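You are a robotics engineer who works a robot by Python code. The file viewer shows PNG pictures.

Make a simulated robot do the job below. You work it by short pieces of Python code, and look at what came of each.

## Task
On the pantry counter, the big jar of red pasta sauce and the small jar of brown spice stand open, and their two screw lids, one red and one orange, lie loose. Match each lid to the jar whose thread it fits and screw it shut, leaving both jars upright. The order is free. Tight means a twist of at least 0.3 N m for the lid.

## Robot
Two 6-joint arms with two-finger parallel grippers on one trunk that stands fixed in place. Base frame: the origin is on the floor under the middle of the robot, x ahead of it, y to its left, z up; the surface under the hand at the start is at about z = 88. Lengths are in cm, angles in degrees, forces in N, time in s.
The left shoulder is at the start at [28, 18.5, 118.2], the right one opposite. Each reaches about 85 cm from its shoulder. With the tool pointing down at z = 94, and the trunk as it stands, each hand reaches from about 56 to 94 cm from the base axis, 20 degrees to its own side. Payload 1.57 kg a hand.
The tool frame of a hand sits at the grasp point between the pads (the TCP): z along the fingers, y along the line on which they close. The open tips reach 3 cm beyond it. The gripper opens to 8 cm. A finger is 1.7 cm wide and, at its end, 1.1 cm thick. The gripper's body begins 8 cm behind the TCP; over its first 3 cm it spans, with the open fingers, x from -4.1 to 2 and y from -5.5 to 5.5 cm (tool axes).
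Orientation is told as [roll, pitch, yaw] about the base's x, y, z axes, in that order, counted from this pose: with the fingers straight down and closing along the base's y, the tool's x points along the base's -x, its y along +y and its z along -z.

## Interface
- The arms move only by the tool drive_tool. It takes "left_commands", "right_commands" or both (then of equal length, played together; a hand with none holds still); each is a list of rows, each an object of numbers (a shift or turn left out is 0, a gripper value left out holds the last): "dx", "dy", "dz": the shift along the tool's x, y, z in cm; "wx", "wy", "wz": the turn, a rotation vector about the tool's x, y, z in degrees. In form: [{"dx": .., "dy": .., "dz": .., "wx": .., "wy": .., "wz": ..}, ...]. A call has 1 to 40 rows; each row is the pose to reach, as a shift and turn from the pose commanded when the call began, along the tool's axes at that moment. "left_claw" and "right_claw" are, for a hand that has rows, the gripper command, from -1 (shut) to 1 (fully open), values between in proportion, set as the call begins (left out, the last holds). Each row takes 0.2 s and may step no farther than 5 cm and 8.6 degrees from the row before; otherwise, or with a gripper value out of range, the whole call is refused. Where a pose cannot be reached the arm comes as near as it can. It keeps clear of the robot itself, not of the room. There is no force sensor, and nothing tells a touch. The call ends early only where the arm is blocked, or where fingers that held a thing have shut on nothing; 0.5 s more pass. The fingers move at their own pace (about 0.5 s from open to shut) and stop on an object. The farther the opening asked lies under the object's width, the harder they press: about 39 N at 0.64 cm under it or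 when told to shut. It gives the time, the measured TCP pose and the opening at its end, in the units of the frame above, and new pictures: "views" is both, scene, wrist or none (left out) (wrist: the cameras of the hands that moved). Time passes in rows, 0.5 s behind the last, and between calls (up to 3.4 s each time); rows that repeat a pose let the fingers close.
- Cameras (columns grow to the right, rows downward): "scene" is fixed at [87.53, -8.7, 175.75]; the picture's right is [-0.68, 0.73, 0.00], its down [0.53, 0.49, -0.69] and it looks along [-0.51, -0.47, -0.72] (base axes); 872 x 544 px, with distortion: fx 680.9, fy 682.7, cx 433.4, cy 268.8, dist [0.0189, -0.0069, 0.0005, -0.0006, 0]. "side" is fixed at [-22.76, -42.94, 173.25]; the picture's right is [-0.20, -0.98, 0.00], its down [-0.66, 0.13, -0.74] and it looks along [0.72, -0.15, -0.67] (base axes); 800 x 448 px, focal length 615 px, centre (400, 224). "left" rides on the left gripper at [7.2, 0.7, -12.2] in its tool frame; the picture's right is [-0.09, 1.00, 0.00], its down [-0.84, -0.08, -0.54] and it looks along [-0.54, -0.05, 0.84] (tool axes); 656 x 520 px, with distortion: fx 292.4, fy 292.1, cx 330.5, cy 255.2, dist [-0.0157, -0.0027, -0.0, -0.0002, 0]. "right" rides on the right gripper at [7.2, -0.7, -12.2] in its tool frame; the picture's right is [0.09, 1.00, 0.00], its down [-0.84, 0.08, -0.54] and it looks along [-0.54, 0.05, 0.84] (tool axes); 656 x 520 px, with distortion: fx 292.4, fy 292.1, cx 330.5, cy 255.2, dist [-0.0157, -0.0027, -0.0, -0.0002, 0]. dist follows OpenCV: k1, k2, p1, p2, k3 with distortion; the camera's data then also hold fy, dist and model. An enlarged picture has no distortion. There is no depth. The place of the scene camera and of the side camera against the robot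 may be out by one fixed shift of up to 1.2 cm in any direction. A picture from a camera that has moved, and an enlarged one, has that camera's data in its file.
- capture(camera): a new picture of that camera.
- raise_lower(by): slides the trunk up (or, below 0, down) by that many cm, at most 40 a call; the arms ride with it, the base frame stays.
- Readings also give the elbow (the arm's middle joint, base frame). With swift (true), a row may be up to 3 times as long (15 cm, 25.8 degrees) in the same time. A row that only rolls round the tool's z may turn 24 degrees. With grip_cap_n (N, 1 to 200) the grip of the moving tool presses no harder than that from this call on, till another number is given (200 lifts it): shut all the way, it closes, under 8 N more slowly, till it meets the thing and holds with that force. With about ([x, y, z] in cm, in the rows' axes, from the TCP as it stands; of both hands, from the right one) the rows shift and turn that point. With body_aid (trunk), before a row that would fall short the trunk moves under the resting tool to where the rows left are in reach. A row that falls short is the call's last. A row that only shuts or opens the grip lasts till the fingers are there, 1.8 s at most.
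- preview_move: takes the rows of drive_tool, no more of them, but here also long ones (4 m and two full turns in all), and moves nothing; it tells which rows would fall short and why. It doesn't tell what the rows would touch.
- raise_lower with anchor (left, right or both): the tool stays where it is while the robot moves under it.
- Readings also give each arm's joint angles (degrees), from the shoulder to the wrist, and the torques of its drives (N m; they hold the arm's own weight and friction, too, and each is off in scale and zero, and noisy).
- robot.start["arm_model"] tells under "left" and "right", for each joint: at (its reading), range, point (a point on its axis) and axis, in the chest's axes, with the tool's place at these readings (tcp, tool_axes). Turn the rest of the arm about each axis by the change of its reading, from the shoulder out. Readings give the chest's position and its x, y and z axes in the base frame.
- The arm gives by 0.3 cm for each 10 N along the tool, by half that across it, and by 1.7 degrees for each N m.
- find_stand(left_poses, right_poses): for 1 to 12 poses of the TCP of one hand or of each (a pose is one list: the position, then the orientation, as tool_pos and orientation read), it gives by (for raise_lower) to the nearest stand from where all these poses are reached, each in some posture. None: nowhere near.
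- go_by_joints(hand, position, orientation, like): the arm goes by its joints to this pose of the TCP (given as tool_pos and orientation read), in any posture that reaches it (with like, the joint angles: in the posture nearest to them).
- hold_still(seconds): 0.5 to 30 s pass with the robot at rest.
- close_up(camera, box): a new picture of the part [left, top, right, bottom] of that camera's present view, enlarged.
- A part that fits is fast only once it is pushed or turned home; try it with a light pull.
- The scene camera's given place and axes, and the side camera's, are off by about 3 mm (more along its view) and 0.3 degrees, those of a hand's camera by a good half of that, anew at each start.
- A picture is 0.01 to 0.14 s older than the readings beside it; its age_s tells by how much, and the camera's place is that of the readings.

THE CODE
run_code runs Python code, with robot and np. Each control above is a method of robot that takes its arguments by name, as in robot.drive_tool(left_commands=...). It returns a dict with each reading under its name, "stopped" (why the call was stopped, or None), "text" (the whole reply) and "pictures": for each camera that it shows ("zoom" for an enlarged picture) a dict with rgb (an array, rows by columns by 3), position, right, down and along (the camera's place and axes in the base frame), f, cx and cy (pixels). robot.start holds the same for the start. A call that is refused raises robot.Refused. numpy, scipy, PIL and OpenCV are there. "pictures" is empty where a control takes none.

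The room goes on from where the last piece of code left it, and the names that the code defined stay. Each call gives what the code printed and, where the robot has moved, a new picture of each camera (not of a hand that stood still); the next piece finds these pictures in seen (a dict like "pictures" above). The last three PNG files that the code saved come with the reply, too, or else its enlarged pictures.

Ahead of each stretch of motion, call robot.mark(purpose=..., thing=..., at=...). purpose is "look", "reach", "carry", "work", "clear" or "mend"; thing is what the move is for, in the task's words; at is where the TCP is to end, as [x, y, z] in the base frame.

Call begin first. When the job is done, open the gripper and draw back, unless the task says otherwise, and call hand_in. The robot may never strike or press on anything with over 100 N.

Request:
begin()

```text
The code runs in /workdir/runs/start0.
time_s: 0.0
left_tool_pos: [60.52, -8.02, 118.63]
left_orientation: [-0.1, -0.1, -0.1]
left_finger_gap: 8.01
left_joint angles: [-39.3, 17.8, 0.0, 93.5, 0.0, 68.7, 39.3]
left_joint torques: [-0.3, -11.08, 0.58, -7.75, -0.05, -0.1, 0.03]
left_elbow: [38.22, 10.15, 148.36]
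right_tool_pos: [28.85, -56.64, 127.59]
right_orientation: [0.0, -0.1, 0.0]
right_finger_gap: 8.01
right_joint angles: [88.8, 9.1, 0.0, 87.9, 0.0, 83.0, -88.8]
right_joint torques: [-0.46, -8.08, 0.13, -5.78, 0.03, 0.03, -0.03]
right_elbow: [28.07, -27.33, 149.99]
trunk travel left (down, up): [-77.7, 21.3]
chest position: [28.02, -0.01, 118.18]
chest axes: [[1.0, 0.0, -0.0001], [0.0, 1.0, 0.0001], [0.0001, -0.0001, 1.0]]
at 0 s; pictures: scene, right, left, side
```

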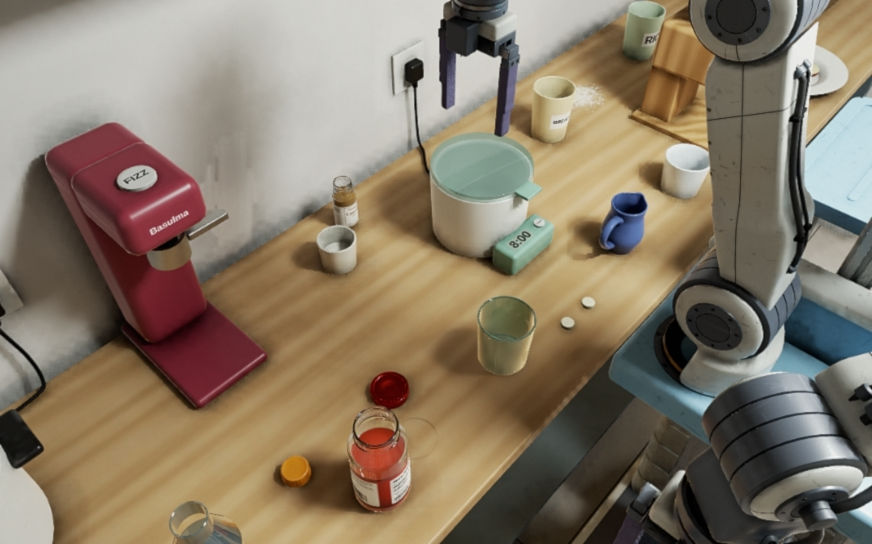

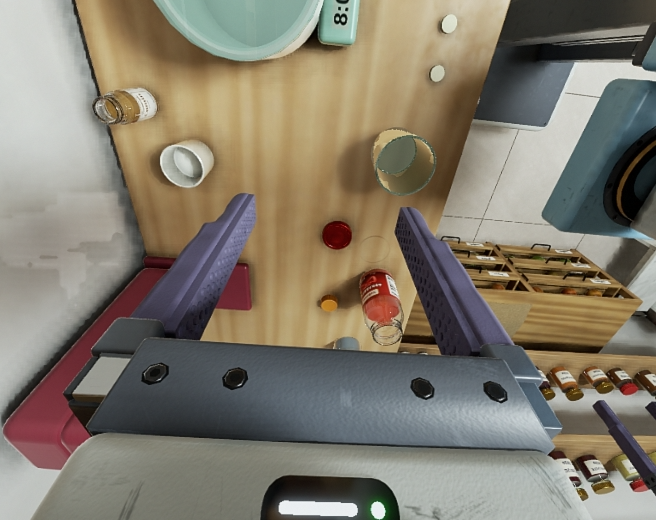

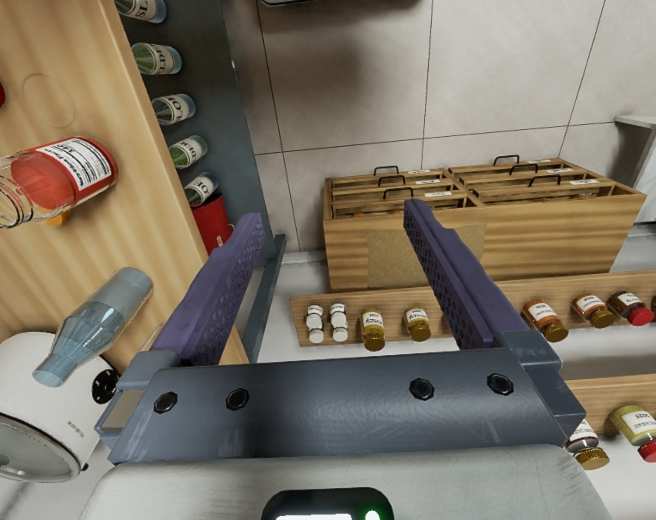

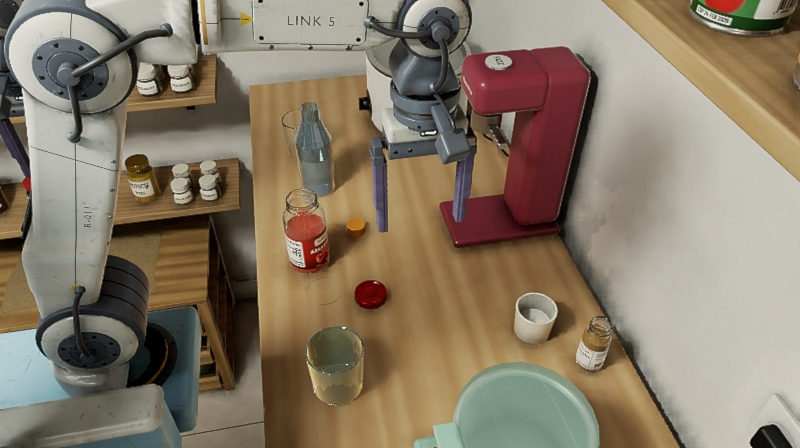

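```python
import json
s=robot.start
print(s.keys())
for k,v in s.items():
    if k not in('pictures','text'): print(k,v)
for c,p in s['pictures'].items():
    print(c,{k:(v if k!='rgb' else v.shape) for k,v in p.items()})
from PIL import Image
def save(p,n): Image.fromarray(np.asarray(p['rgb']).astype(np.uint8)).save(n)
r=robot.close_up(camera='scene',box=[260,350,460,530]); z1=r['pictures']['zoom']; save(z1,'z1.png'); print({k:(v if k!='rgb' else v.shape) for k,v in z1.items()})
r=robot.close_up(camera='scene',box=[280,160,420,290]); z2=r['pictures']['zoom']; save(z2,'z2.png')
r=robot.close_up(camera='side',box=[260,170,420,330]); z3=r['pictures']['zoom']; save(z3,'z3.png')
```

```text
dict_keys(['stopped', 'text', 'time_s', 'left_tool_pos', 'left_orientation', 'left_finger_gap', 'left_joint angles', 'left_joint torques', 'left_elbow', 'right_tool_pos', 'right_orientation', 'right_finger_gap', 'right_joint angles', 'right_joint torques', 'right_elbow', 'trunk travel left (down, up)', 'chest position', 'chest axes', 'pictures', 'arm_model'])
stopped None
time_s 0.0
left_tool_pos [60.52, -8.02, 118.63]
left_orientation [-0.1, -0.1, -0.1]
left_finger_gap 8.01
left_joint angles [-39.3, 17.8, 0.0, 93.5, 0.0, 68.7, 39.3]
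left_joint torques [-0.3, -11.08, 0.58, -7.75, -0.05, -0.1, 0.03]
left_elbow [38.22, 10.15, 148.36]
right_tool_pos [28.85, -56.64, 127.59]
right_orientation [0.0, -0.1, 0.0]
right_finger_gap 8.01
right_joint angles [88.8, 9.1, 0.0, 87.9, 0.0, 83.0, -88.8]
right_joint torques [-0.46, -8.08, 0.13, -5.78, 0.03, 0.03, -0.03]
right_elbow [28.07, -27.33, 149.99]
trunk travel left (down, up) [-77.7, 21.3]
chest position [28.02, -0.01, 118.18]
chest axes [[1.0, 0.0, -0.0001], [0.0, 1.0, 0.0001], [0.0001, -0.0001, 1.0]]
arm_model {'left': {'at': [-39.33, 17.78, 0.0, 93.46, -0.01, 68.71, 39.33], 'range': [[-112.0, 112.0], [-18.0, 155.0], [0.0, 0.0], [2.0, 147.0], [-164.0, 164.0], [-115.0, 115.0], [-172.0, 172.0]], 'point': [[-0.01, 18.51, -9.99], [-0.01, 18.51, 0.01], [2.32, 16.6, 9.4], [10.37, 10.01, 30.22], [18.08, 3.69, 30.15], [32.37, -8.02, 22.97], [32.38, -8.02, 15.97]], 'axis': [[-0.0001, 0.0001, 1.0], [0.6338, 0.7735, 0.0], [0.0, 0.0, 0.0], [0.6338, 0.7735, 0.0], [-0.721, 0.5907, 0.3622], [0.6338, 0.7735, 0.0001], [-0.0008, 0.0005, 1.0]], 'slides': [False, False, False, False, False, False, False], 'tcp': [32.39, -8.03, 0.47], 'tool_axes': [[-1.0, 0.0, -0.0008], [0.0, 1.0, -0.0005], [0.0008, -0.0005, -1.0]]}, 'right': {'at': [88.8, 9.06, 0.0, 87.94, 0.02, 82.98, -88.81], 'range': [[-112.0, 112.0], [-18.0, 155.0], [0.0, 0.0], [2.0, 147.0], [-164.0, 164.0], [-115.0, 115.0], [-172.0, 172.0]], 'point': [[-0.01, -18.49, -9.99], [-0.01, -18.49, 0.01], [0.02, -20.04, 9.75], [0.17, -27.17, 31.9], [0.37, -36.85, 34.29], [0.78, -56.52, 31.88], [0.79, -56.52, 24.88]], 'axis': [[0.0001, -0.0001, -1.0], [0.9998, 0.0209, 0.0001], [0.0, 0.0, 0.0], [0.9998, 0.0209, 0.0001], [0.0207, -0.9923, -0.1218], [0.9998, 0.0208, 0.0005], [0.0005, -0.0005, -1.0]], 'slides': [False, False, False, False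, False, False, False], 'tcp': [0.8, -56.53, 9.38], 'tool_axes': [[-1.0, -0.0001, -0.0005], [-0.0001, 1.0, -0.0005], [0.0005, -0.0005, -1.0]]}}
scene {'position': array([ 87.53,  -8.7 , 175.75]), 'right': array([-0.6809,  0.7324,  0.    ]), 'down': array([ 0.5301,  0.4928, -0.69  ]), 'along': array([-0.5054, -0.4698, -0.7238]), 'f': 680.9, 'cx': 433.4, 'cy': 268.8, 'fy': 682.7, 'dist': array([ 0.0189, -0.0069,  0.0005, -0.0006,  0.    ]), 'model': 'radial', 'age_s': 0.045, 'rgb': (544, 872, 3)}
right {'position': array([ 21.49, -57.32, 139.66]), 'right': array([-9.210e-02,  9.957e-01,  4.000e-04]), 'down': array([0.8359, 0.077 , 0.5434]), 'along': array([ 0.5411,  0.0503, -0.8395]), 'f': 292.4, 'cx': 330.5, 'cy': 255.2, 'fy': 292.1, 'dist': array([-0.0157, -0.0027, -0.    , -0.0002,  0.    ]), 'model': 'radial', 'age_s': 0.045, 'rgb': (520, 656, 3)}
left {'position': array([ 53.13,  -7.39, 130.82]), 'right': array([ 9.200e-02,  9.957e-01, -6.000e-04]), 'down': array([ 0.8365, -0.077 ,  0.5424]), 'along': array([ 0.5401, -0.0505, -0.8401]), 'f': 292.4, 'cx': 330.5, 'cy': 255.2, 'fy': 292.1, 'dist': array([-0.0157, -0.0027, -0.    , -0.0002,  0.    ]), 'model': 'radial', 'age_s': 0.031, 'rgb': (520, 656, 3)}
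side {'position': array([-22.76, -42.94, 173.25]), 'right': array([-0.2003, -0.9797,  0.    ]), 'down': array([-0.6593,  0.1348, -0.7397]), 'along': array([ 0.7247, -0.1482, -0.6729]), 'f': 615.4, 'cx': 400.0, 'cy': 224.0, 'age_s': 0.04, 'rgb': (448, 800, 3)}
{'position': array([ 87.53,  -8.7 , 175.75]), 'right': array([-0.6809,  0.7324,  0.    ]), 'down': array([ 0.5301,  0.4928, -0.69  ]), 'along': array([-0.5054, -0.4698, -0.7238]), 'f': 2075.1, 'cx': 659.1, 'cy': -246.4, 'age_s': 0.045, 'rgb': (545, 872, 3)}
at 0 s; pictures: z1.png, z2.png, z3.png
```

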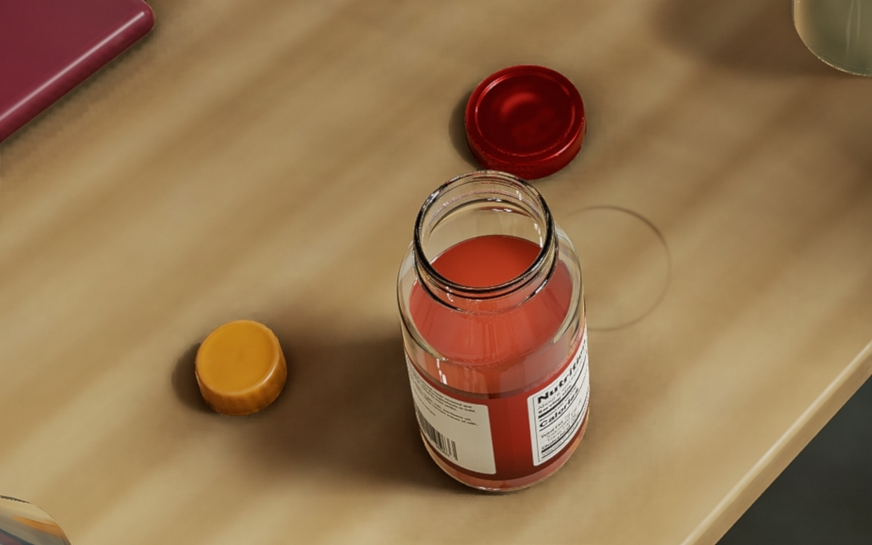

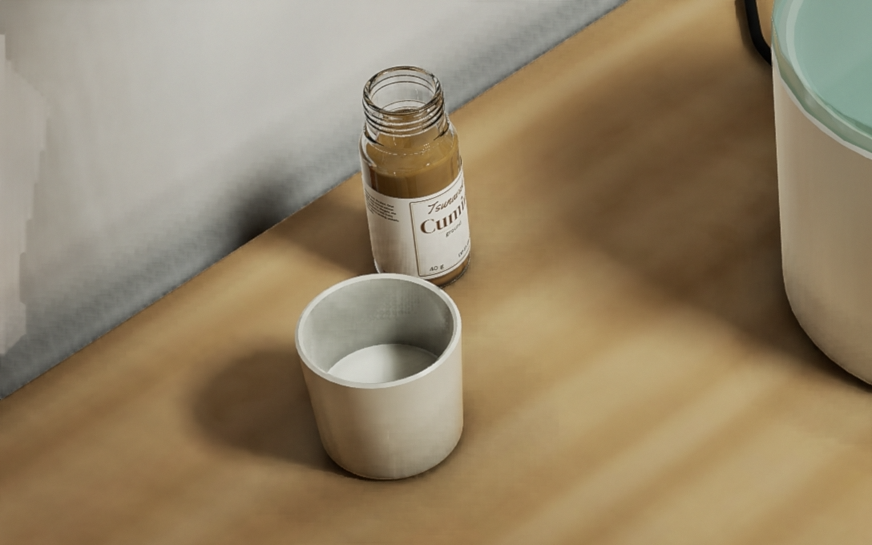

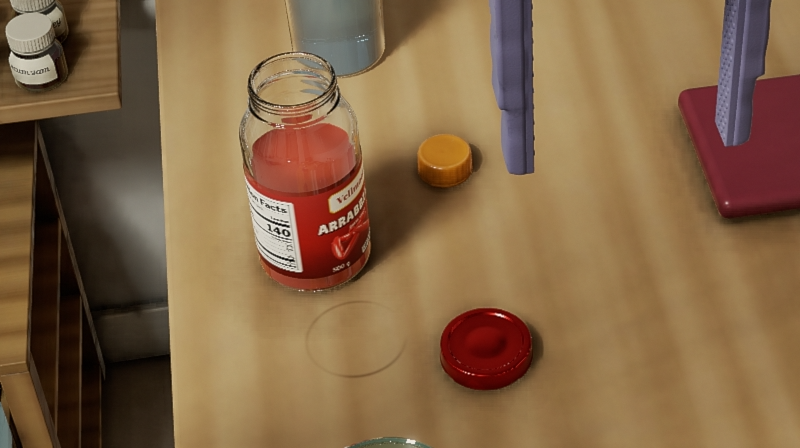

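```python
import cv2
def ray(p,u,v):
    f=p['f']; fy=p.get('fy',f)
    if 'dist' in p and p.get('dist') is not None:
        K=np.array([[f,0,p['cx']],[0,fy,p['cy']],[0,0,1]])
        x,y=cv2.undistortPoints(np.array([[[u,v]]],float),K,np.array(p['dist'],float))[0,0]
    else:
        x,y=(u-p['cx'])/f,(v-p['cy'])/fy
    d=np.array(p['along'])+x*np.array(p['right'])+y*np.array(p['down'])
    return np.array(p['position'],float),d/np.linalg.norm(d)
def onz(p,u,v,z):
    o,d=ray(p,u,v); return o+d*(z-o[2])/d[2]
def proj(p,X):
    X=np.atleast_2d(np.array(X,float))-np.array(p['position'])
    x=X@p['right'];y=X@p['down'];z=X@p['along']
    x=x/z;y=y/z
    if 'dist' in p and p.get('dist') is not None:
        k1,k2,p1,p2,k3=p['dist'];r2=x*x+y*y
        s=1+k1*r2+k2*r2*r2+k3*r2**3
        x,y=x*s+2*p1*x*y+p2*(r2+2*x*x),y*s+p1*(r2+2*y*y)+2*p2*x*y
    return np.stack([p['cx']+p['f']*x,p['cy']+p.get('fy',p['f'])*y],1)
def tri(*rs):
    A=np.zeros((3,3));b=np.zeros(3)
    for o,d in rs:
        M=np.eye(3)-np.outer(d,d);A+=M;b+=M@o
    X=np.linalg.solve(A,b)
    return X,[float(np.linalg.norm(np.cross(X-o,d))) for o,d in rs]
def zoom(cam,u,v,w,h=None):
    H,W=s['pictures'][cam]['rgb'].shape[:2]
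    if h is None: h=w*H/W
    l=max(0,min(W-w,u-w/2));t=max(0,min(H-h,v-h/2))
    return robot.close_up(camera=cam,box=[l,t,l+w,t+h])['pictures']['zoom']
Z={}
Z['sc_big']=zoom('scene',378,450,220)
Z['sc_bigtop']=zoom('scene',380,412,145)
Z['sc_or']=zoom('scene',296,470,145)
Z['sc_sp']=zoom('scene',344,205,145)
Z['si_big']=zoom('side',320,230,170)
Z['si_red']=zoom('side',370,293,133)
Z['si_sp']=zoom('side',580,340,133)
Z['r_sp']=zoom('right',125,107,110)
Z['r_big']=zoom('right',365,305,120)
Z['r_red']=zoom('right',337,235,110)
save(Z['si_sp'],'a.png');save(Z['r_sp'],'b.png');save(Z['r_big'],'c.png')
```

```text
at 0 s; pictures: a.png, b.png, c.png
```

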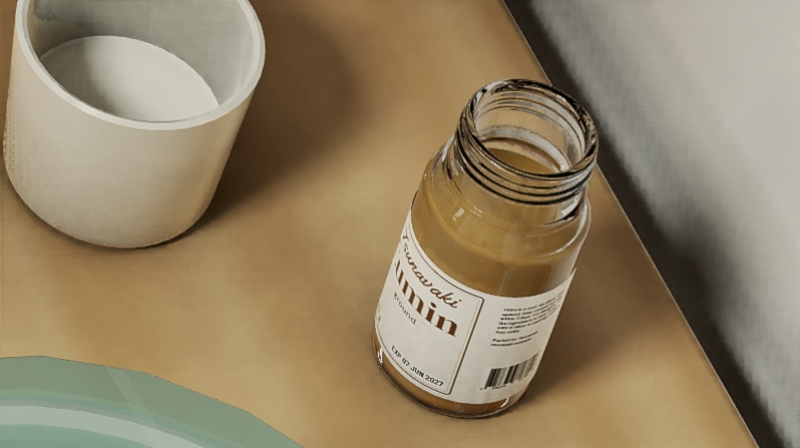

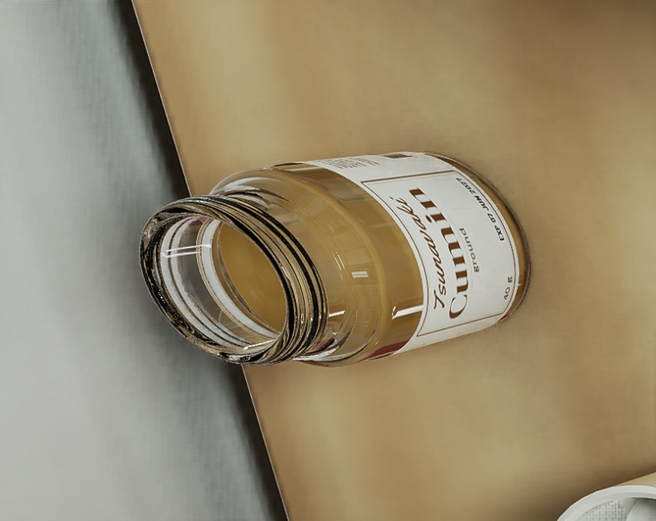

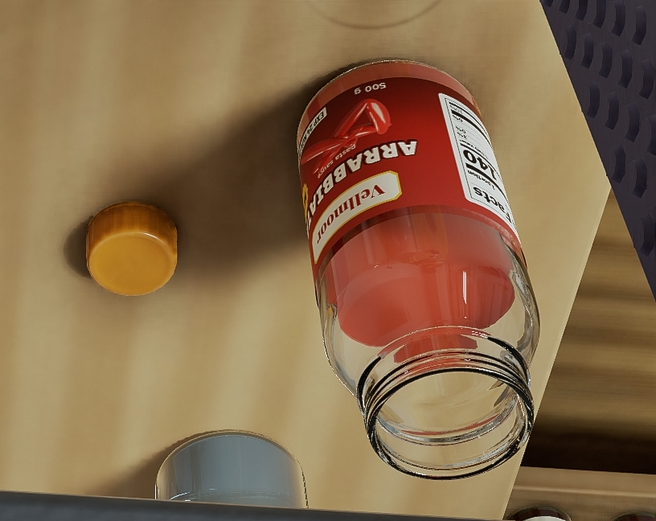

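```python
save(Z['sc_bigtop'],'a.png');save(Z['sc_or'],'b.png');save(Z['sc_sp'],'c.png')
```

```text
at 0 s; pictures: a.png, b.png, c.png
```

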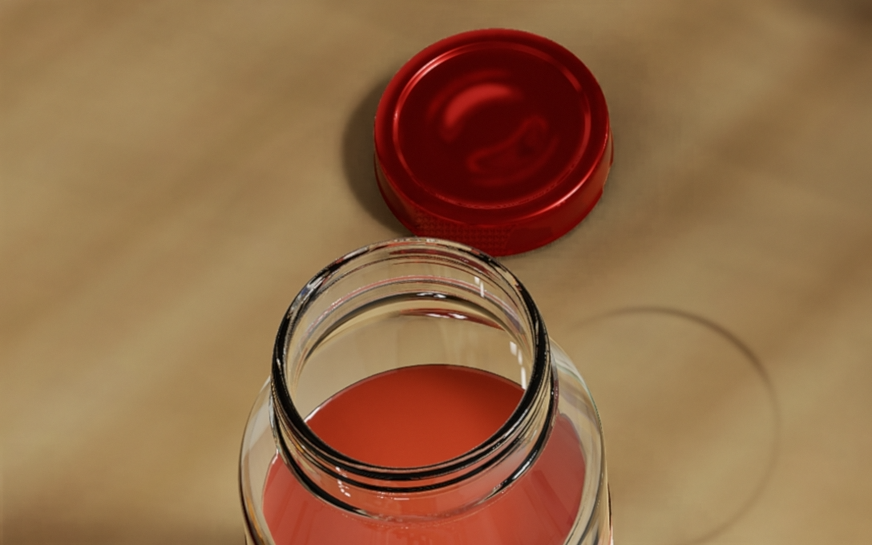

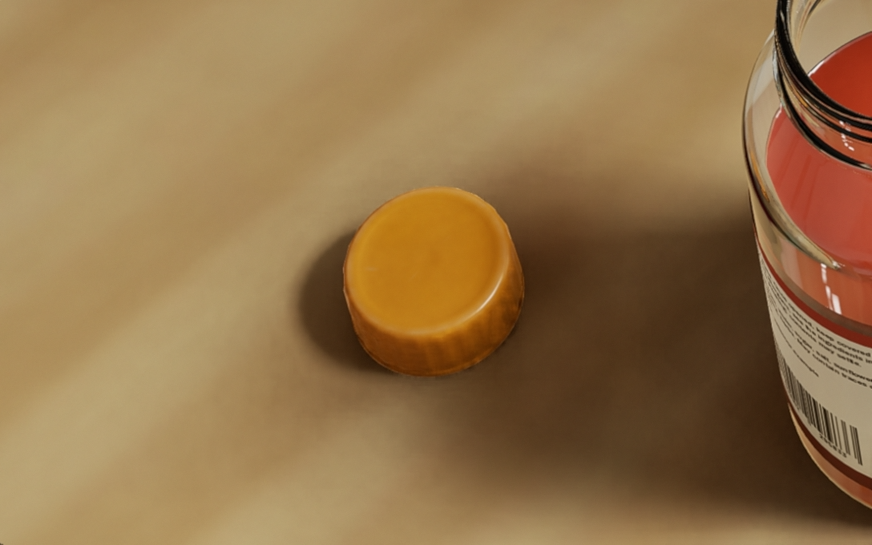

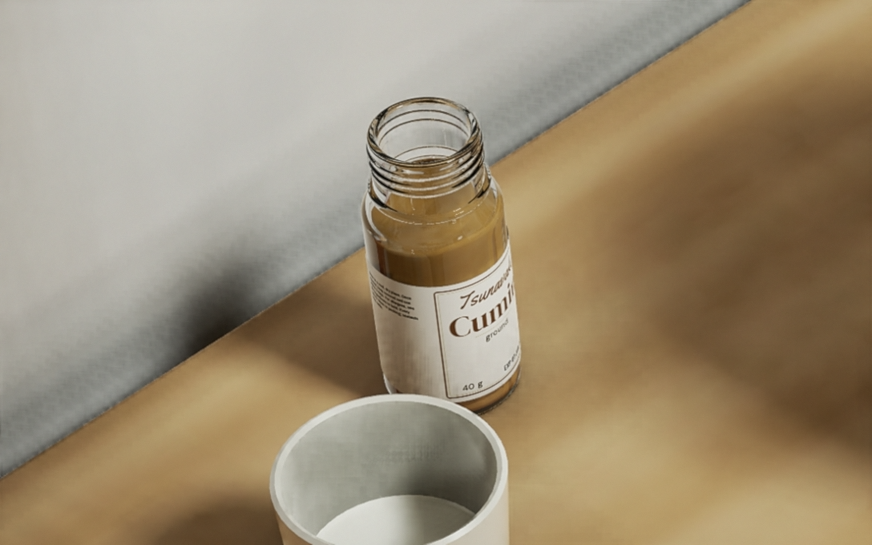

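```python
save(Z['si_big'],'d.png');save(Z['si_red'],'e.png');save(Z['r_red'],'f.png')
```

```text
at 0 s; pictures: d.png, e.png, f.png
```

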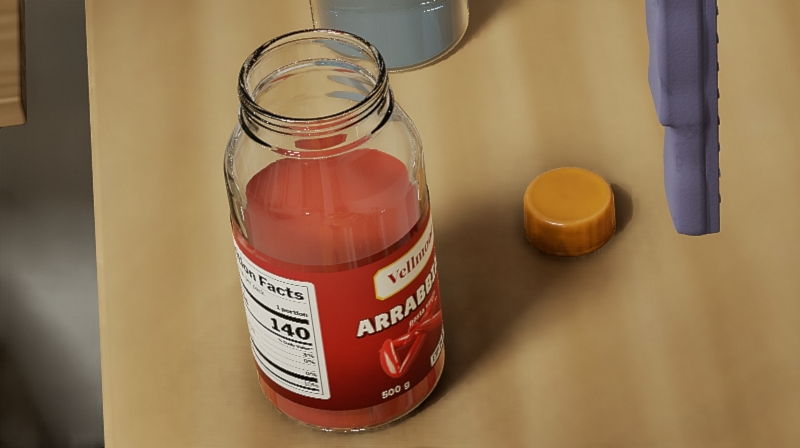

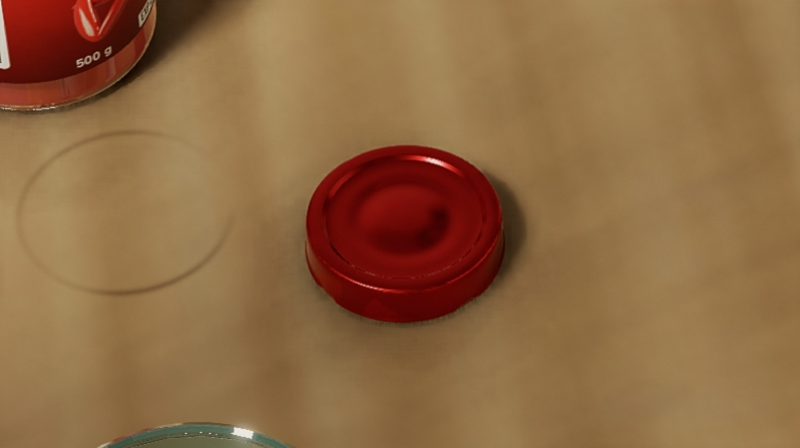

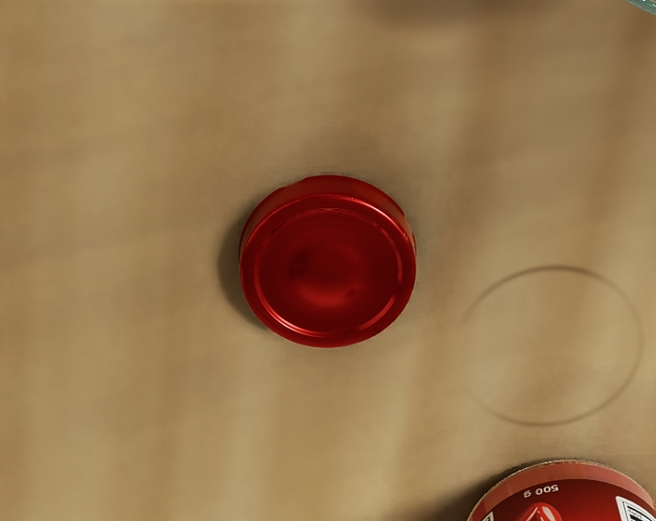

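```python
np.set_printoptions(precision=2,suppress=True,linewidth=160)
obs={'big':[('sc_bigtop',412,358),('si_big',313,76),('r_big',450,421)],
'red':[('sc_bigtop',492,127),('si_red',404,218),('r_red',327.5,271)],
'or':[('sc_or',428,262),('si_big',568,197),('r_big',131,263)],
'sp':[('sc_sp',424,133),('si_sp',534,129),('r_sp',217,281)],
'ring':[('si_red',125,212),('r_red',549,345)]}
for k,o in obs.items():
    rs=[ray(Z[a],u,v) for a,u,v in o]
    print(k,tri(*rs))
    if len(rs)==3:
        for i,j in[(0,1),(0,2),(1,2)]: print('   ',i,j,*tri(rs[i],rs[j]))
P=s['pictures']
for n,o in {'pill1':[('scene',567.5,322),('right',437,73)],'pill2':[('scene',588.5,302),('right',449,23)],
 'cup':[('scene',336,238.5),('side',536,307),('right',182,165)],
 'glass':[('scene',506.5,318),('side',335,349),('right',406,165)],
 'bottle':[('scene',189,520),('side',309,106),('left',47,378)],
 'bowl':[('scene',482,166),('side',527,420)],
 }.items():
    print(n,tri(*[ray(P[a],u,v) for a,u,v in o]))
```

```text
big (array([ 61.09, -42.92, 103.81]), [0.20897399332266076, 0.6548914391556611, 0.6684548994042401])
    0 1 [ 61.2  -42.55 104.43] [0.07722200524607177, 0.07722200524607167]
    0 2 [ 60.84 -43.19 103.27] [0.1941951170179424, 0.19419511701793546]
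    1 2 [ 62.68 -42.74 102.5 ] [0.5979334330569244, 0.5979334330569234]
red (array([ 49.85, -52.9 ,  89.63]), [0.15455059708826865, 0.6483310799632328, 0.7036738034427849])
    0 1 [ 50.08 -52.47  90.14] [0.007338973543053349, 0.007338973543041386]
    0 2 [ 49.61 -53.25  88.93] [0.1761110265135037, 0.1761110265135009]
    1 2 [ 49.35 -52.96  90.39] [0.6616987651578021, 0.6616987651577819]
or (array([ 67.84, -52.89,  89.97]), [0.13494980136279885, 0.6648963573866153, 0.6828958669806056])
    0 1 [ 67.93 -52.45  90.6 ] [0.01745931736440805, 0.01745931736441395]
    0 2 [ 67.69 -53.24  89.33] [0.15391116081043155, 0.1539111608104055]
    1 2 [ 68.77 -52.96  89.1 ] [0.6626031706484918, 0.6626031706485049]
sp (array([ 28.88, -85.3 ,  98.64]), [0.18305244804749057, 0.3001715666559816, 0.42388678927836465])
    0 1 [ 29.12 -85.13  98.65] [0.03536271295111878, 0.0353627129511139]
    0 2 [ 28.62 -85.91  98.02] [0.08083021323863133, 0.08083021323862168]
    1 2 [ 28.28 -84.51  99.95] [0.13888710778041352, 0.13888710778037072]
ring (array([ 52.81, -44.87,  88.43]), [0.709601796095759, 0.7096017960957789])
pill1 (array([ 20.5 , -41.15,  88.36]), [0.2463441475522497, 0.24634414755225156])
pill2 (array([ 14.42, -41.11,  88.23]), [0.2536998903304421, 0.25369989033043394])
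cup (array([ 36.79, -78.47,  94.74]), [0.25319554670111005, 0.5988066222426963, 0.7462599989985096])
glass (array([ 32.83, -44.86,  97.52]), [0.17521040444894054, 0.6610044238883935, 0.7262956805416814])
bottle (array([ 82.83, -46.39, 109.07]), [0.05930493212655464, 0.4407046285305216, 0.4260682267403041])
bowl (array([ 13.53, -66.35, 103.41]), [0.2226858224271236, 0.222685822427138])
at 0 s; pictures: none, as the robot has not moved
```

```python
Z['sc_f']=zoom('scene',478,90,180)
Z['si_f']=zoom('side',420,195,170)
Z['l_big']=zoom('left',65,185,140)
save(Z['sc_f'],'a.png');save(Z['si_f'],'b.png');save(Z['l_big'],'c.png')
```

```text
at 0 s; pictures: a.png, b.png, c.png
```

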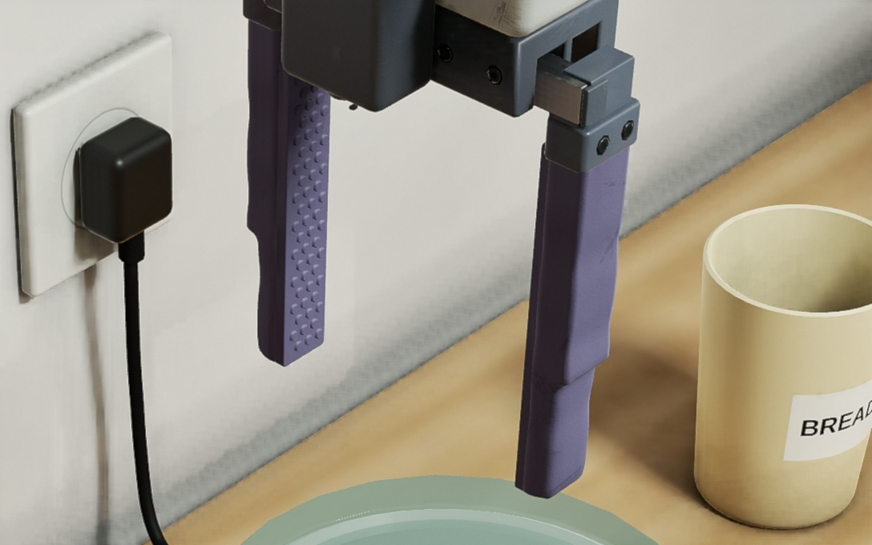

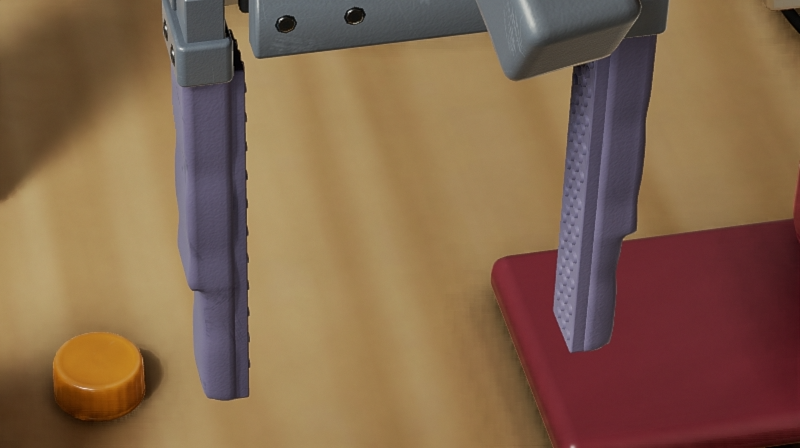

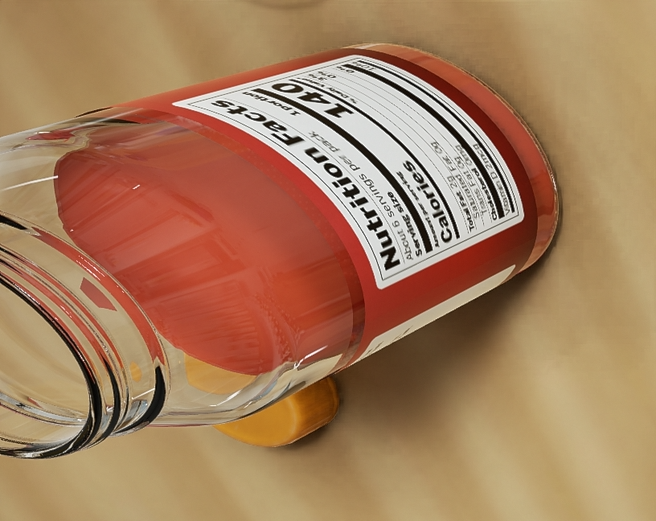

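```python
print(tri(ray(Z['sc_f'],284,367),ray(Z['si_f'],554,316)),[29.7,-60.64,124.59])
print(tri(ray(Z['sc_f'],324,342),ray(Z['si_f'],570,352)),[28.0,-60.64,124.59])
print(proj(Z['sc_f'],[[29.7,-60.64,124.59],[28,-60.64,124.59],[29.7,-52.64,124.59]]))
print(proj(Z['si_f'],[[29.7,-60.64,124.59],[28,-60.64,124.59],[28,-52.64,124.59]]))
Z['r_f1']=zoom('right',245,205,110);Z['r_f2']=zoom('right',408,220,110)
save(Z['r_f1'],'a.png');save(Z['r_f2'],'b.png')
print(proj(Z['r_f1'],[[29.7,-60.64,124.59],[28,-60.64,124.59]]))
print(proj(Z['r_f2'],[[29.7,-52.64,124.59],[28,-52.64,124.59]]))
Z['l_ring']=zoom('left',50,100,110);save(Z['l_ring'],'c.png')
```

```text
(array([ 29.65, -60.07, 124.97]), [0.04204557713596114, 0.04204557713598948]) [29.7, -60.64, 124.59]
(array([ 28.11, -60.03, 125.08]), [0.0013386982376601588, 0.0013386982376504036]) [28.0, -60.64, 124.59]
[[268.63 372.8 ]
 [309.92 347.46]
 [493.28 489.55]]
[[575.57 321.86]
 [593.84 366.19]
 [278.8  410.3 ]]
[[420.23 397.96]
 [413.25 234.92]]
[[256.33 373.72]
 [294.75 218.09]]
at 0 s; pictures: a.png, b.png, c.png
```

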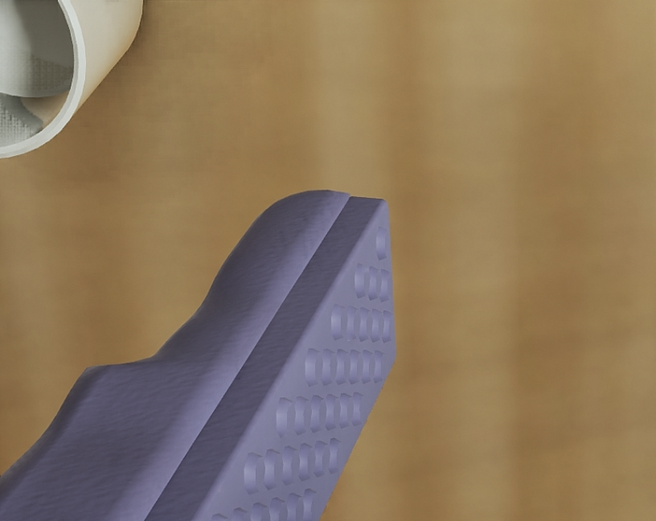

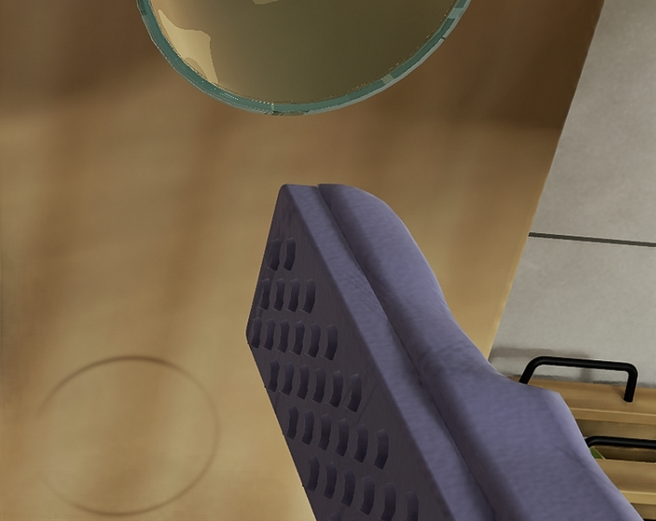

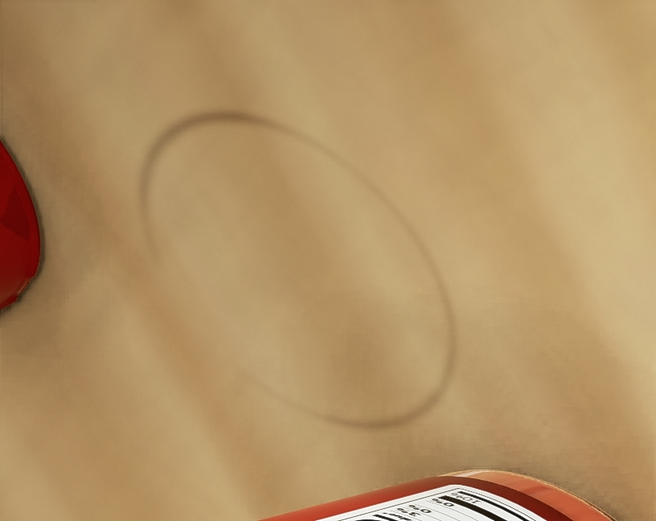

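```python
Z['l_f1']=zoom('left',252,225,110);Z['l_f2']=zoom('left',412,210,110);Z['l_bot']=zoom('left',60,370,110)
save(Z['l_f1'],'a.png');save(Z['l_f2'],'b.png');save(Z['sc_big'],'c.png')
```

```text
at 0 s; pictures: a.png, b.png, c.png
```

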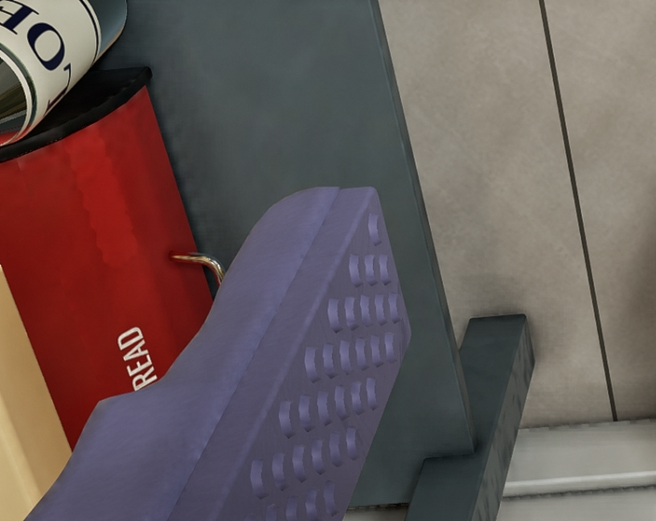

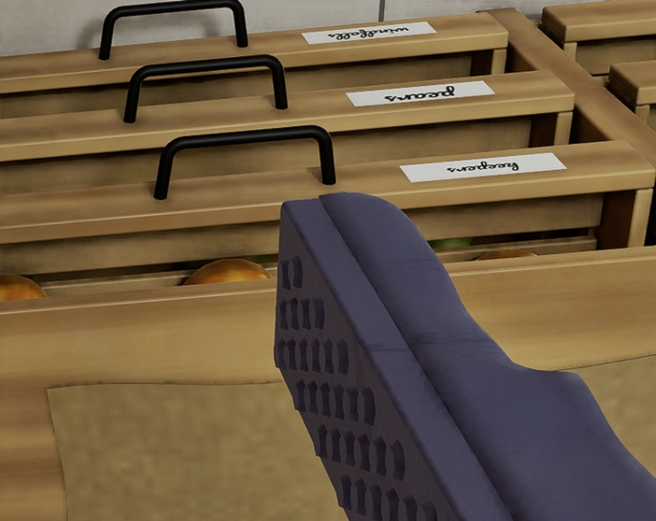

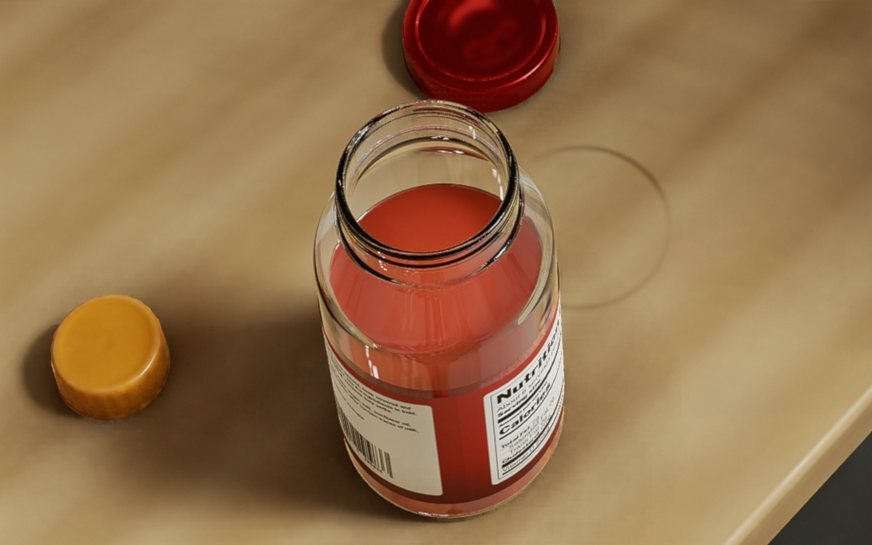

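```python
from scipy.spatial.transform import Rotation as Rot, Slerp
from scipy.optimize import least_squares
R0=np.diag([-1.,1,-1])
def Rof(o): return Rot.from_euler('xyz',o,degrees=True).as_matrix()@R0
def oof(R): return Rot.from_matrix(R@R0.T).as_euler('xyz',degrees=True)
def pose(r,h): return np.array(r[h+'_tool_pos'],float),Rof(r[h+'_orientation'])
camof=lambda k:{'sc':'scene','si':'side','r':'right','l':'left'}[k.split('_')[0]]
Z['sc_0']=P['scene'];Z['si_0']=P['side'];Z['r_0']=P['right'];Z['l_0']=P['left']
CAL={c:np.zeros(6) for c in['scene','side','right','left']};CAL['S']=np.zeros(3)
def corr(p,c,cal=None):
    cal=cal or CAL
    q=dict(p);A=np.stack([p['right'],p['down'],p['along']],1)
    e=cal[c]
    q['position']=np.array(p['position'])+A@e[:3]+(cal['S'] if c in('scene','side') else 0)
    A=A@Rot.from_rotvec(np.radians(e[3:])).as_matrix()
    q['right'],q['down'],q['along']=A.T
    return q
C=lambda k:corr(Z[k],camof(k))
obs['ring']+= [('sc_big',576,227),('l_ring',299,271)]
obs['lab1']=[('l_big',172,103),('si_big',315,283),('r_big',466,197)]
obs['lab2']=[('l_big',346,55),('si_big',331,400),('r_big',438,92)]
obs['lab3']=[('l_big',378,292),('sc_big',484,398)]
obs['lab4']=[('l_big',525,218),('sc_big',491,487)]
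obs['pill1']=[('sc_0',567.5,322),('r_0',437,73)]
obs['pill2']=[('sc_0',588.5,302),('r_0',449,23)]
obs['cup']=[('sc_0',336,238.5),('si_0',536,307),('r_0',182,165)]
obs['glass']=[('sc_0',506.5,318),('si_0',335,349),('r_0',406,165)]
# finger corners: picture, reading, hand, sx, sy, u, v
fobs=[('sc_f',s,'right',-1,-1,284,367),('sc_f',s,'right',1,-1,324,342),('sc_f',s,'right',-1,1,516,487),
('si_f',s,'right',-1,-1,554,316),('si_f',s,'right',1,-1,570,352),('si_f',s,'right',1,1,249,397),
('r_f1',s,'right',1,-1,385,199),('r_f1',s,'right',-1,-1,396,355),('r_f2',s,'right',1,1,284,184),('r_f2',s,'right',-1,1,246,338),
('l_f1',s,'left',1,-1,373,187),('l_f1',s,'left',-1,-1,411,338),('l_f2',s,'left',1,1,283,201),('l_f2',s,'left',-1,1,275,365)]
def bundle(verbose=True):
    global CAL,PT,FG
    names=list(obs);X0=np.array([tri(*[ray(C(a),u,v) for a,u,v in obs[n]])[0] for n in names])
    cams=['scene','side','right','left']
    def un(x):
        cal={c:x[6*i:6*i+6] for i,c in enumerate(cams)};cal['S']=x[24:27]
        return cal,x[27:30],x[30:].reshape(-1,3)
    def res(x):
        cal,fg,X=un(x);r=[]
        for c in cams:
            sg=np.array([.25,.25,.4,.25,.25,.25])*(1 if c in('scene','side') else .6)
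            r+=list(cal[c]/sg)
        r+=list(cal['S']/.6);r+=list((fg-[.83,4.05,3.0])/[.05,.08,.1])
        cc={}
        def g(a):
            if a not in cc: cc[a]=corr(Z[a],camof(a),cal)
            return cc[a]
        for n,Xn in zip(names,X):
            for a,u,v in obs[n]:
                q=g(a);d=np.linalg.norm(Xn-q['position'])
                sg=np.hypot(1.0,.05*q['f']/d)
                r+=list((proj(q,Xn)[0]-[u,v])/sg)
        for a,rd,h,sx,sy,u,v in fobs:
            p,R=pose(rd,h);Xn=p+R@[sx*fg[0],sy*(fg[1]-4+rd[h+'_finger_gap']/2),fg[2]]
            q=g(a);d=np.linalg.norm(Xn-q['position'])
            r+=list((proj(q,Xn)[0]-[u,v])/np.hypot(2,(.08 if d>30 else .03)*q['f']/d))
        return np.array(r)
    x0=np.r_[np.zeros(27),.83,4.05,3,X0.ravel()]
    o=least_squares(res,x0)
    CAL,FG,X=un(o.x);PT=dict(zip(names,X))
    sd=np.sqrt(np.diag(np.linalg.inv(o.jac.T@o.jac)))
    if verbose:
        print('cost',o.cost,len(o.fun)-len(x0),'max',abs(o.fun).max());print(CAL,FG)
        for n,e in zip(names,sd[30:].reshape(-1,3)): print(n,PT[n],e)
bundle()
```

```text
cost 21.582618599265633 61 max 2.0530702873184503
{'scene': array([-0.1 ,  0.06, -0.16, -0.15, -0.01, -0.11]), 'side': array([ 0.09,  0.09, -0.19, -0.22,  0.07, -0.16]), 'right': array([ 0.17,  0.29,  0.03, -0.16,  0.01, -0.03]), 'left': array([-0.06, -0.  ,  0.06, -0.01, -0.01,  0.  ]), 'S': array([-0.  , -0.45, -0.06])} [0.83 4.07 3.05]
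big [ 61.24 -43.13 103.59] [0.09 0.08 0.14]
red [ 50.07 -53.15  89.18] [0.08 0.08 0.16]
or [ 68.09 -53.12  89.62] [0.11 0.1  0.18]
sp [ 29.08 -86.05  97.82] [0.08 0.14 0.18]
ring [ 53.06 -45.04  87.9 ] [0.09 0.08 0.17]
lab1 [ 57.65 -42.14  96.43] [0.08 0.08 0.15]
lab2 [ 57.57 -42.19  90.32] [0.09 0.09 0.16]
lab3 [ 62.85 -39.45  96.71] [0.09 0.11 0.18]
lab4 [ 62.82 -39.58  90.15] [0.09 0.12 0.21]
pill1 [ 21.02 -41.15  88.65] [0.14 0.14 0.31]
pill2 [ 14.98 -41.13  88.54] [0.15 0.14 0.32]
cup [ 37.03 -79.06  93.99] [0.13 0.18 0.26]
glass [ 32.95 -45.09  97.14] [0.12 0.11 0.21]
at 0 s; pictures: none, as the robot has not moved
```

```python
def sil(k,u,v,c):
    o,d=ray(C(k),u,v);dd=d[:2]/np.linalg.norm(d[:2]);t=(np.array(c[:2])-o[:2])@dd/np.linalg.norm(d[:2])
    w=np.array(c[:2])-o[:2]
    return round(float(dd[0]*w[1]-dd[1]*w[0]),2),round(float(o[2]+t*d[2]),2)
for n,l in {'big':[('sc_big',326,360),('sc_big',562,350),('si_big',236,260),('si_big',434,250),('r_big',308,220),('r_big',510,210),('l_big',230,80),('l_big',440,322),('sc_bigtop',272,375),('sc_bigtop',553,355),('si_big',238,88),('si_big',389,75)],
 'red':[('sc_bigtop',374,150),('sc_bigtop',613,145),('si_red',305,248),('si_red',505,245),('r_red',239,260),('r_red',416,258)],
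 'or':[('sc_or',345,295),('sc_or',521,265),('si_big',524,210),('si_big',615,210),('r_big',86,250),('r_big',178,245)],
 'sp':[('sc_sp',372,300),('sc_sp',515,300),('si_sp',392,260),('si_sp',558,310),('r_sp',350,155),('r_sp',430,344),('sc_sp',366,145),('sc_sp',483,135),('si_sp',462,118),('si_sp',597,160)]}.items():
    print(n,[sil(k,u,v,PT[n]) for k,u,v in l])
from PIL import ImageDraw
def circ(c,r,z=None,n=90):
    a=np.linspace(0,2*np.pi,n);return np.stack([c[0]+r*np.cos(a),c[1]+r*np.sin(a),np.full(n,c[2] if z is None else z)],1)
def over(k,cs,name=None,col=(0,255,255)):
    q=C(k);im=Image.fromarray(np.asarray(q['rgb']).astype(np.uint8));d=ImageDraw.Draw(im)
    for c in cs:
        for u,v in proj(q,c): d.ellipse([u-.8,v-.8,u+.8,v+.8],fill=col)
    if name: im.save(name)
    return im
def tile(ims,name,nc=2):
    w=max(i.width for i in ims);h=max(i.height for i in ims);o=Image.new('RGB',(w*nc,h*((len(ims)+nc-1)//nc)))
    for j,i in enumerate(ims):o.paste(i,(w*(j%nc),h*(j//nc)))
    o.save(name)
ZC=87.85
cs=[circ(PT['big'],2.65),circ(PT['big'],3.6,ZC),circ(PT['red'],2.95),circ(PT['red'],3.0,ZC),circ(PT['or'],2.0),circ(PT['or'],2.0,ZC),circ(PT['sp'],1.7),circ(PT['sp'],2.0,ZC)]
tile([over(k,cs) for k in['sc_big','si_big','sc_bigtop','si_red']],'a.png')
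tile([over(k,cs) for k in['sc_sp','si_sp','r_sp','r_big']],'b.png')
print('wall',[onz(C('si_sp'),u,v,ZC) for u,v in[(503,0),(742,447)]],[onz(C('r_sp'),u,v,ZC) for u,v in[(131,0),(288,520)]])
print('edge',[onz(C('si_0'),u,v,ZC) for u,v in[(250,90),(264,440)]],[onz(C('sc_0'),u,v,ZC) for u,v in[(440,540),(660,300)]])
print('soda base',[onz(C('sc_0'),u,v,ZC+1.5) for u,v in[(197,403),(268,354)]])
print('soda top',tri(ray(C('sc_0'),136,177),ray(C('si_0'),499,61)))
print('bottle',onz(C('si_0'),317,182,ZC), 'bowl',[onz(C('sc_0'),u,v,102.8) for u,v in[(430,168),(534,162),(482,201),(482,132)]])
```

```text
big [(-3.91, 93.92), (3.83, 92.2), (-3.86, 95.07), (3.81, 94.14), (3.78, 92.99), (-3.78, 94.53), (3.61, 93.0), (-4.08, 92.74), (-2.73, 103.92), (2.85, 103.22), (-2.74, 103.6), (2.84, 103.3)]
red [(-2.95, 88.87), (3.03, 88.09), (-3.02, 88.21), (3.01, 87.88), (3.0, 88.75), (-2.93, 89.08)]
or [(-1.91, 89.63), (1.98, 88.11), (-1.9, 89.02), (1.98, 88.7), (1.97, 89.0), (-1.97, 88.66)]
sp [(-2.19, 91.57), (2.18, 90.92), (-2.26, 90.92), (2.11, 91.49), (2.12, 90.98), (-2.29, 91.39), (-1.73, 97.62), (1.75, 97.53), (-1.72, 97.32), (1.69, 97.63)]
wall [array([ 40.68, -92.93,  87.85]), array([ 24.84, -92.51,  87.85])] [array([ 24.26, -92.96,  87.85]), array([ 37.35, -92.93,  87.85])]
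edge [array([128.44, -33.32,  87.85]), array([ 25.74, -33.01,  87.85])] [array([ 61.22, -32.49,  87.85]), array([  5.63, -32.71,  87.85])]
soda base [array([ 71.23, -71.82,  89.35]), array([ 58.69, -71.32,  89.35])]
soda top (array([ 65.15, -78.24, 124.38]), [0.017003996437004138, 0.01700399643699908])
bottle [ 85.38 -46.95  87.85] bowl [array([ 20.04, -72.88, 102.8 ]), array([  6.52, -60.85, 102.8 ]), array([ 20.52, -60.81, 102.8 ]), array([  5.93, -73.13, 102.8 ])]
at 0 s; pictures: a.png, b.png
```

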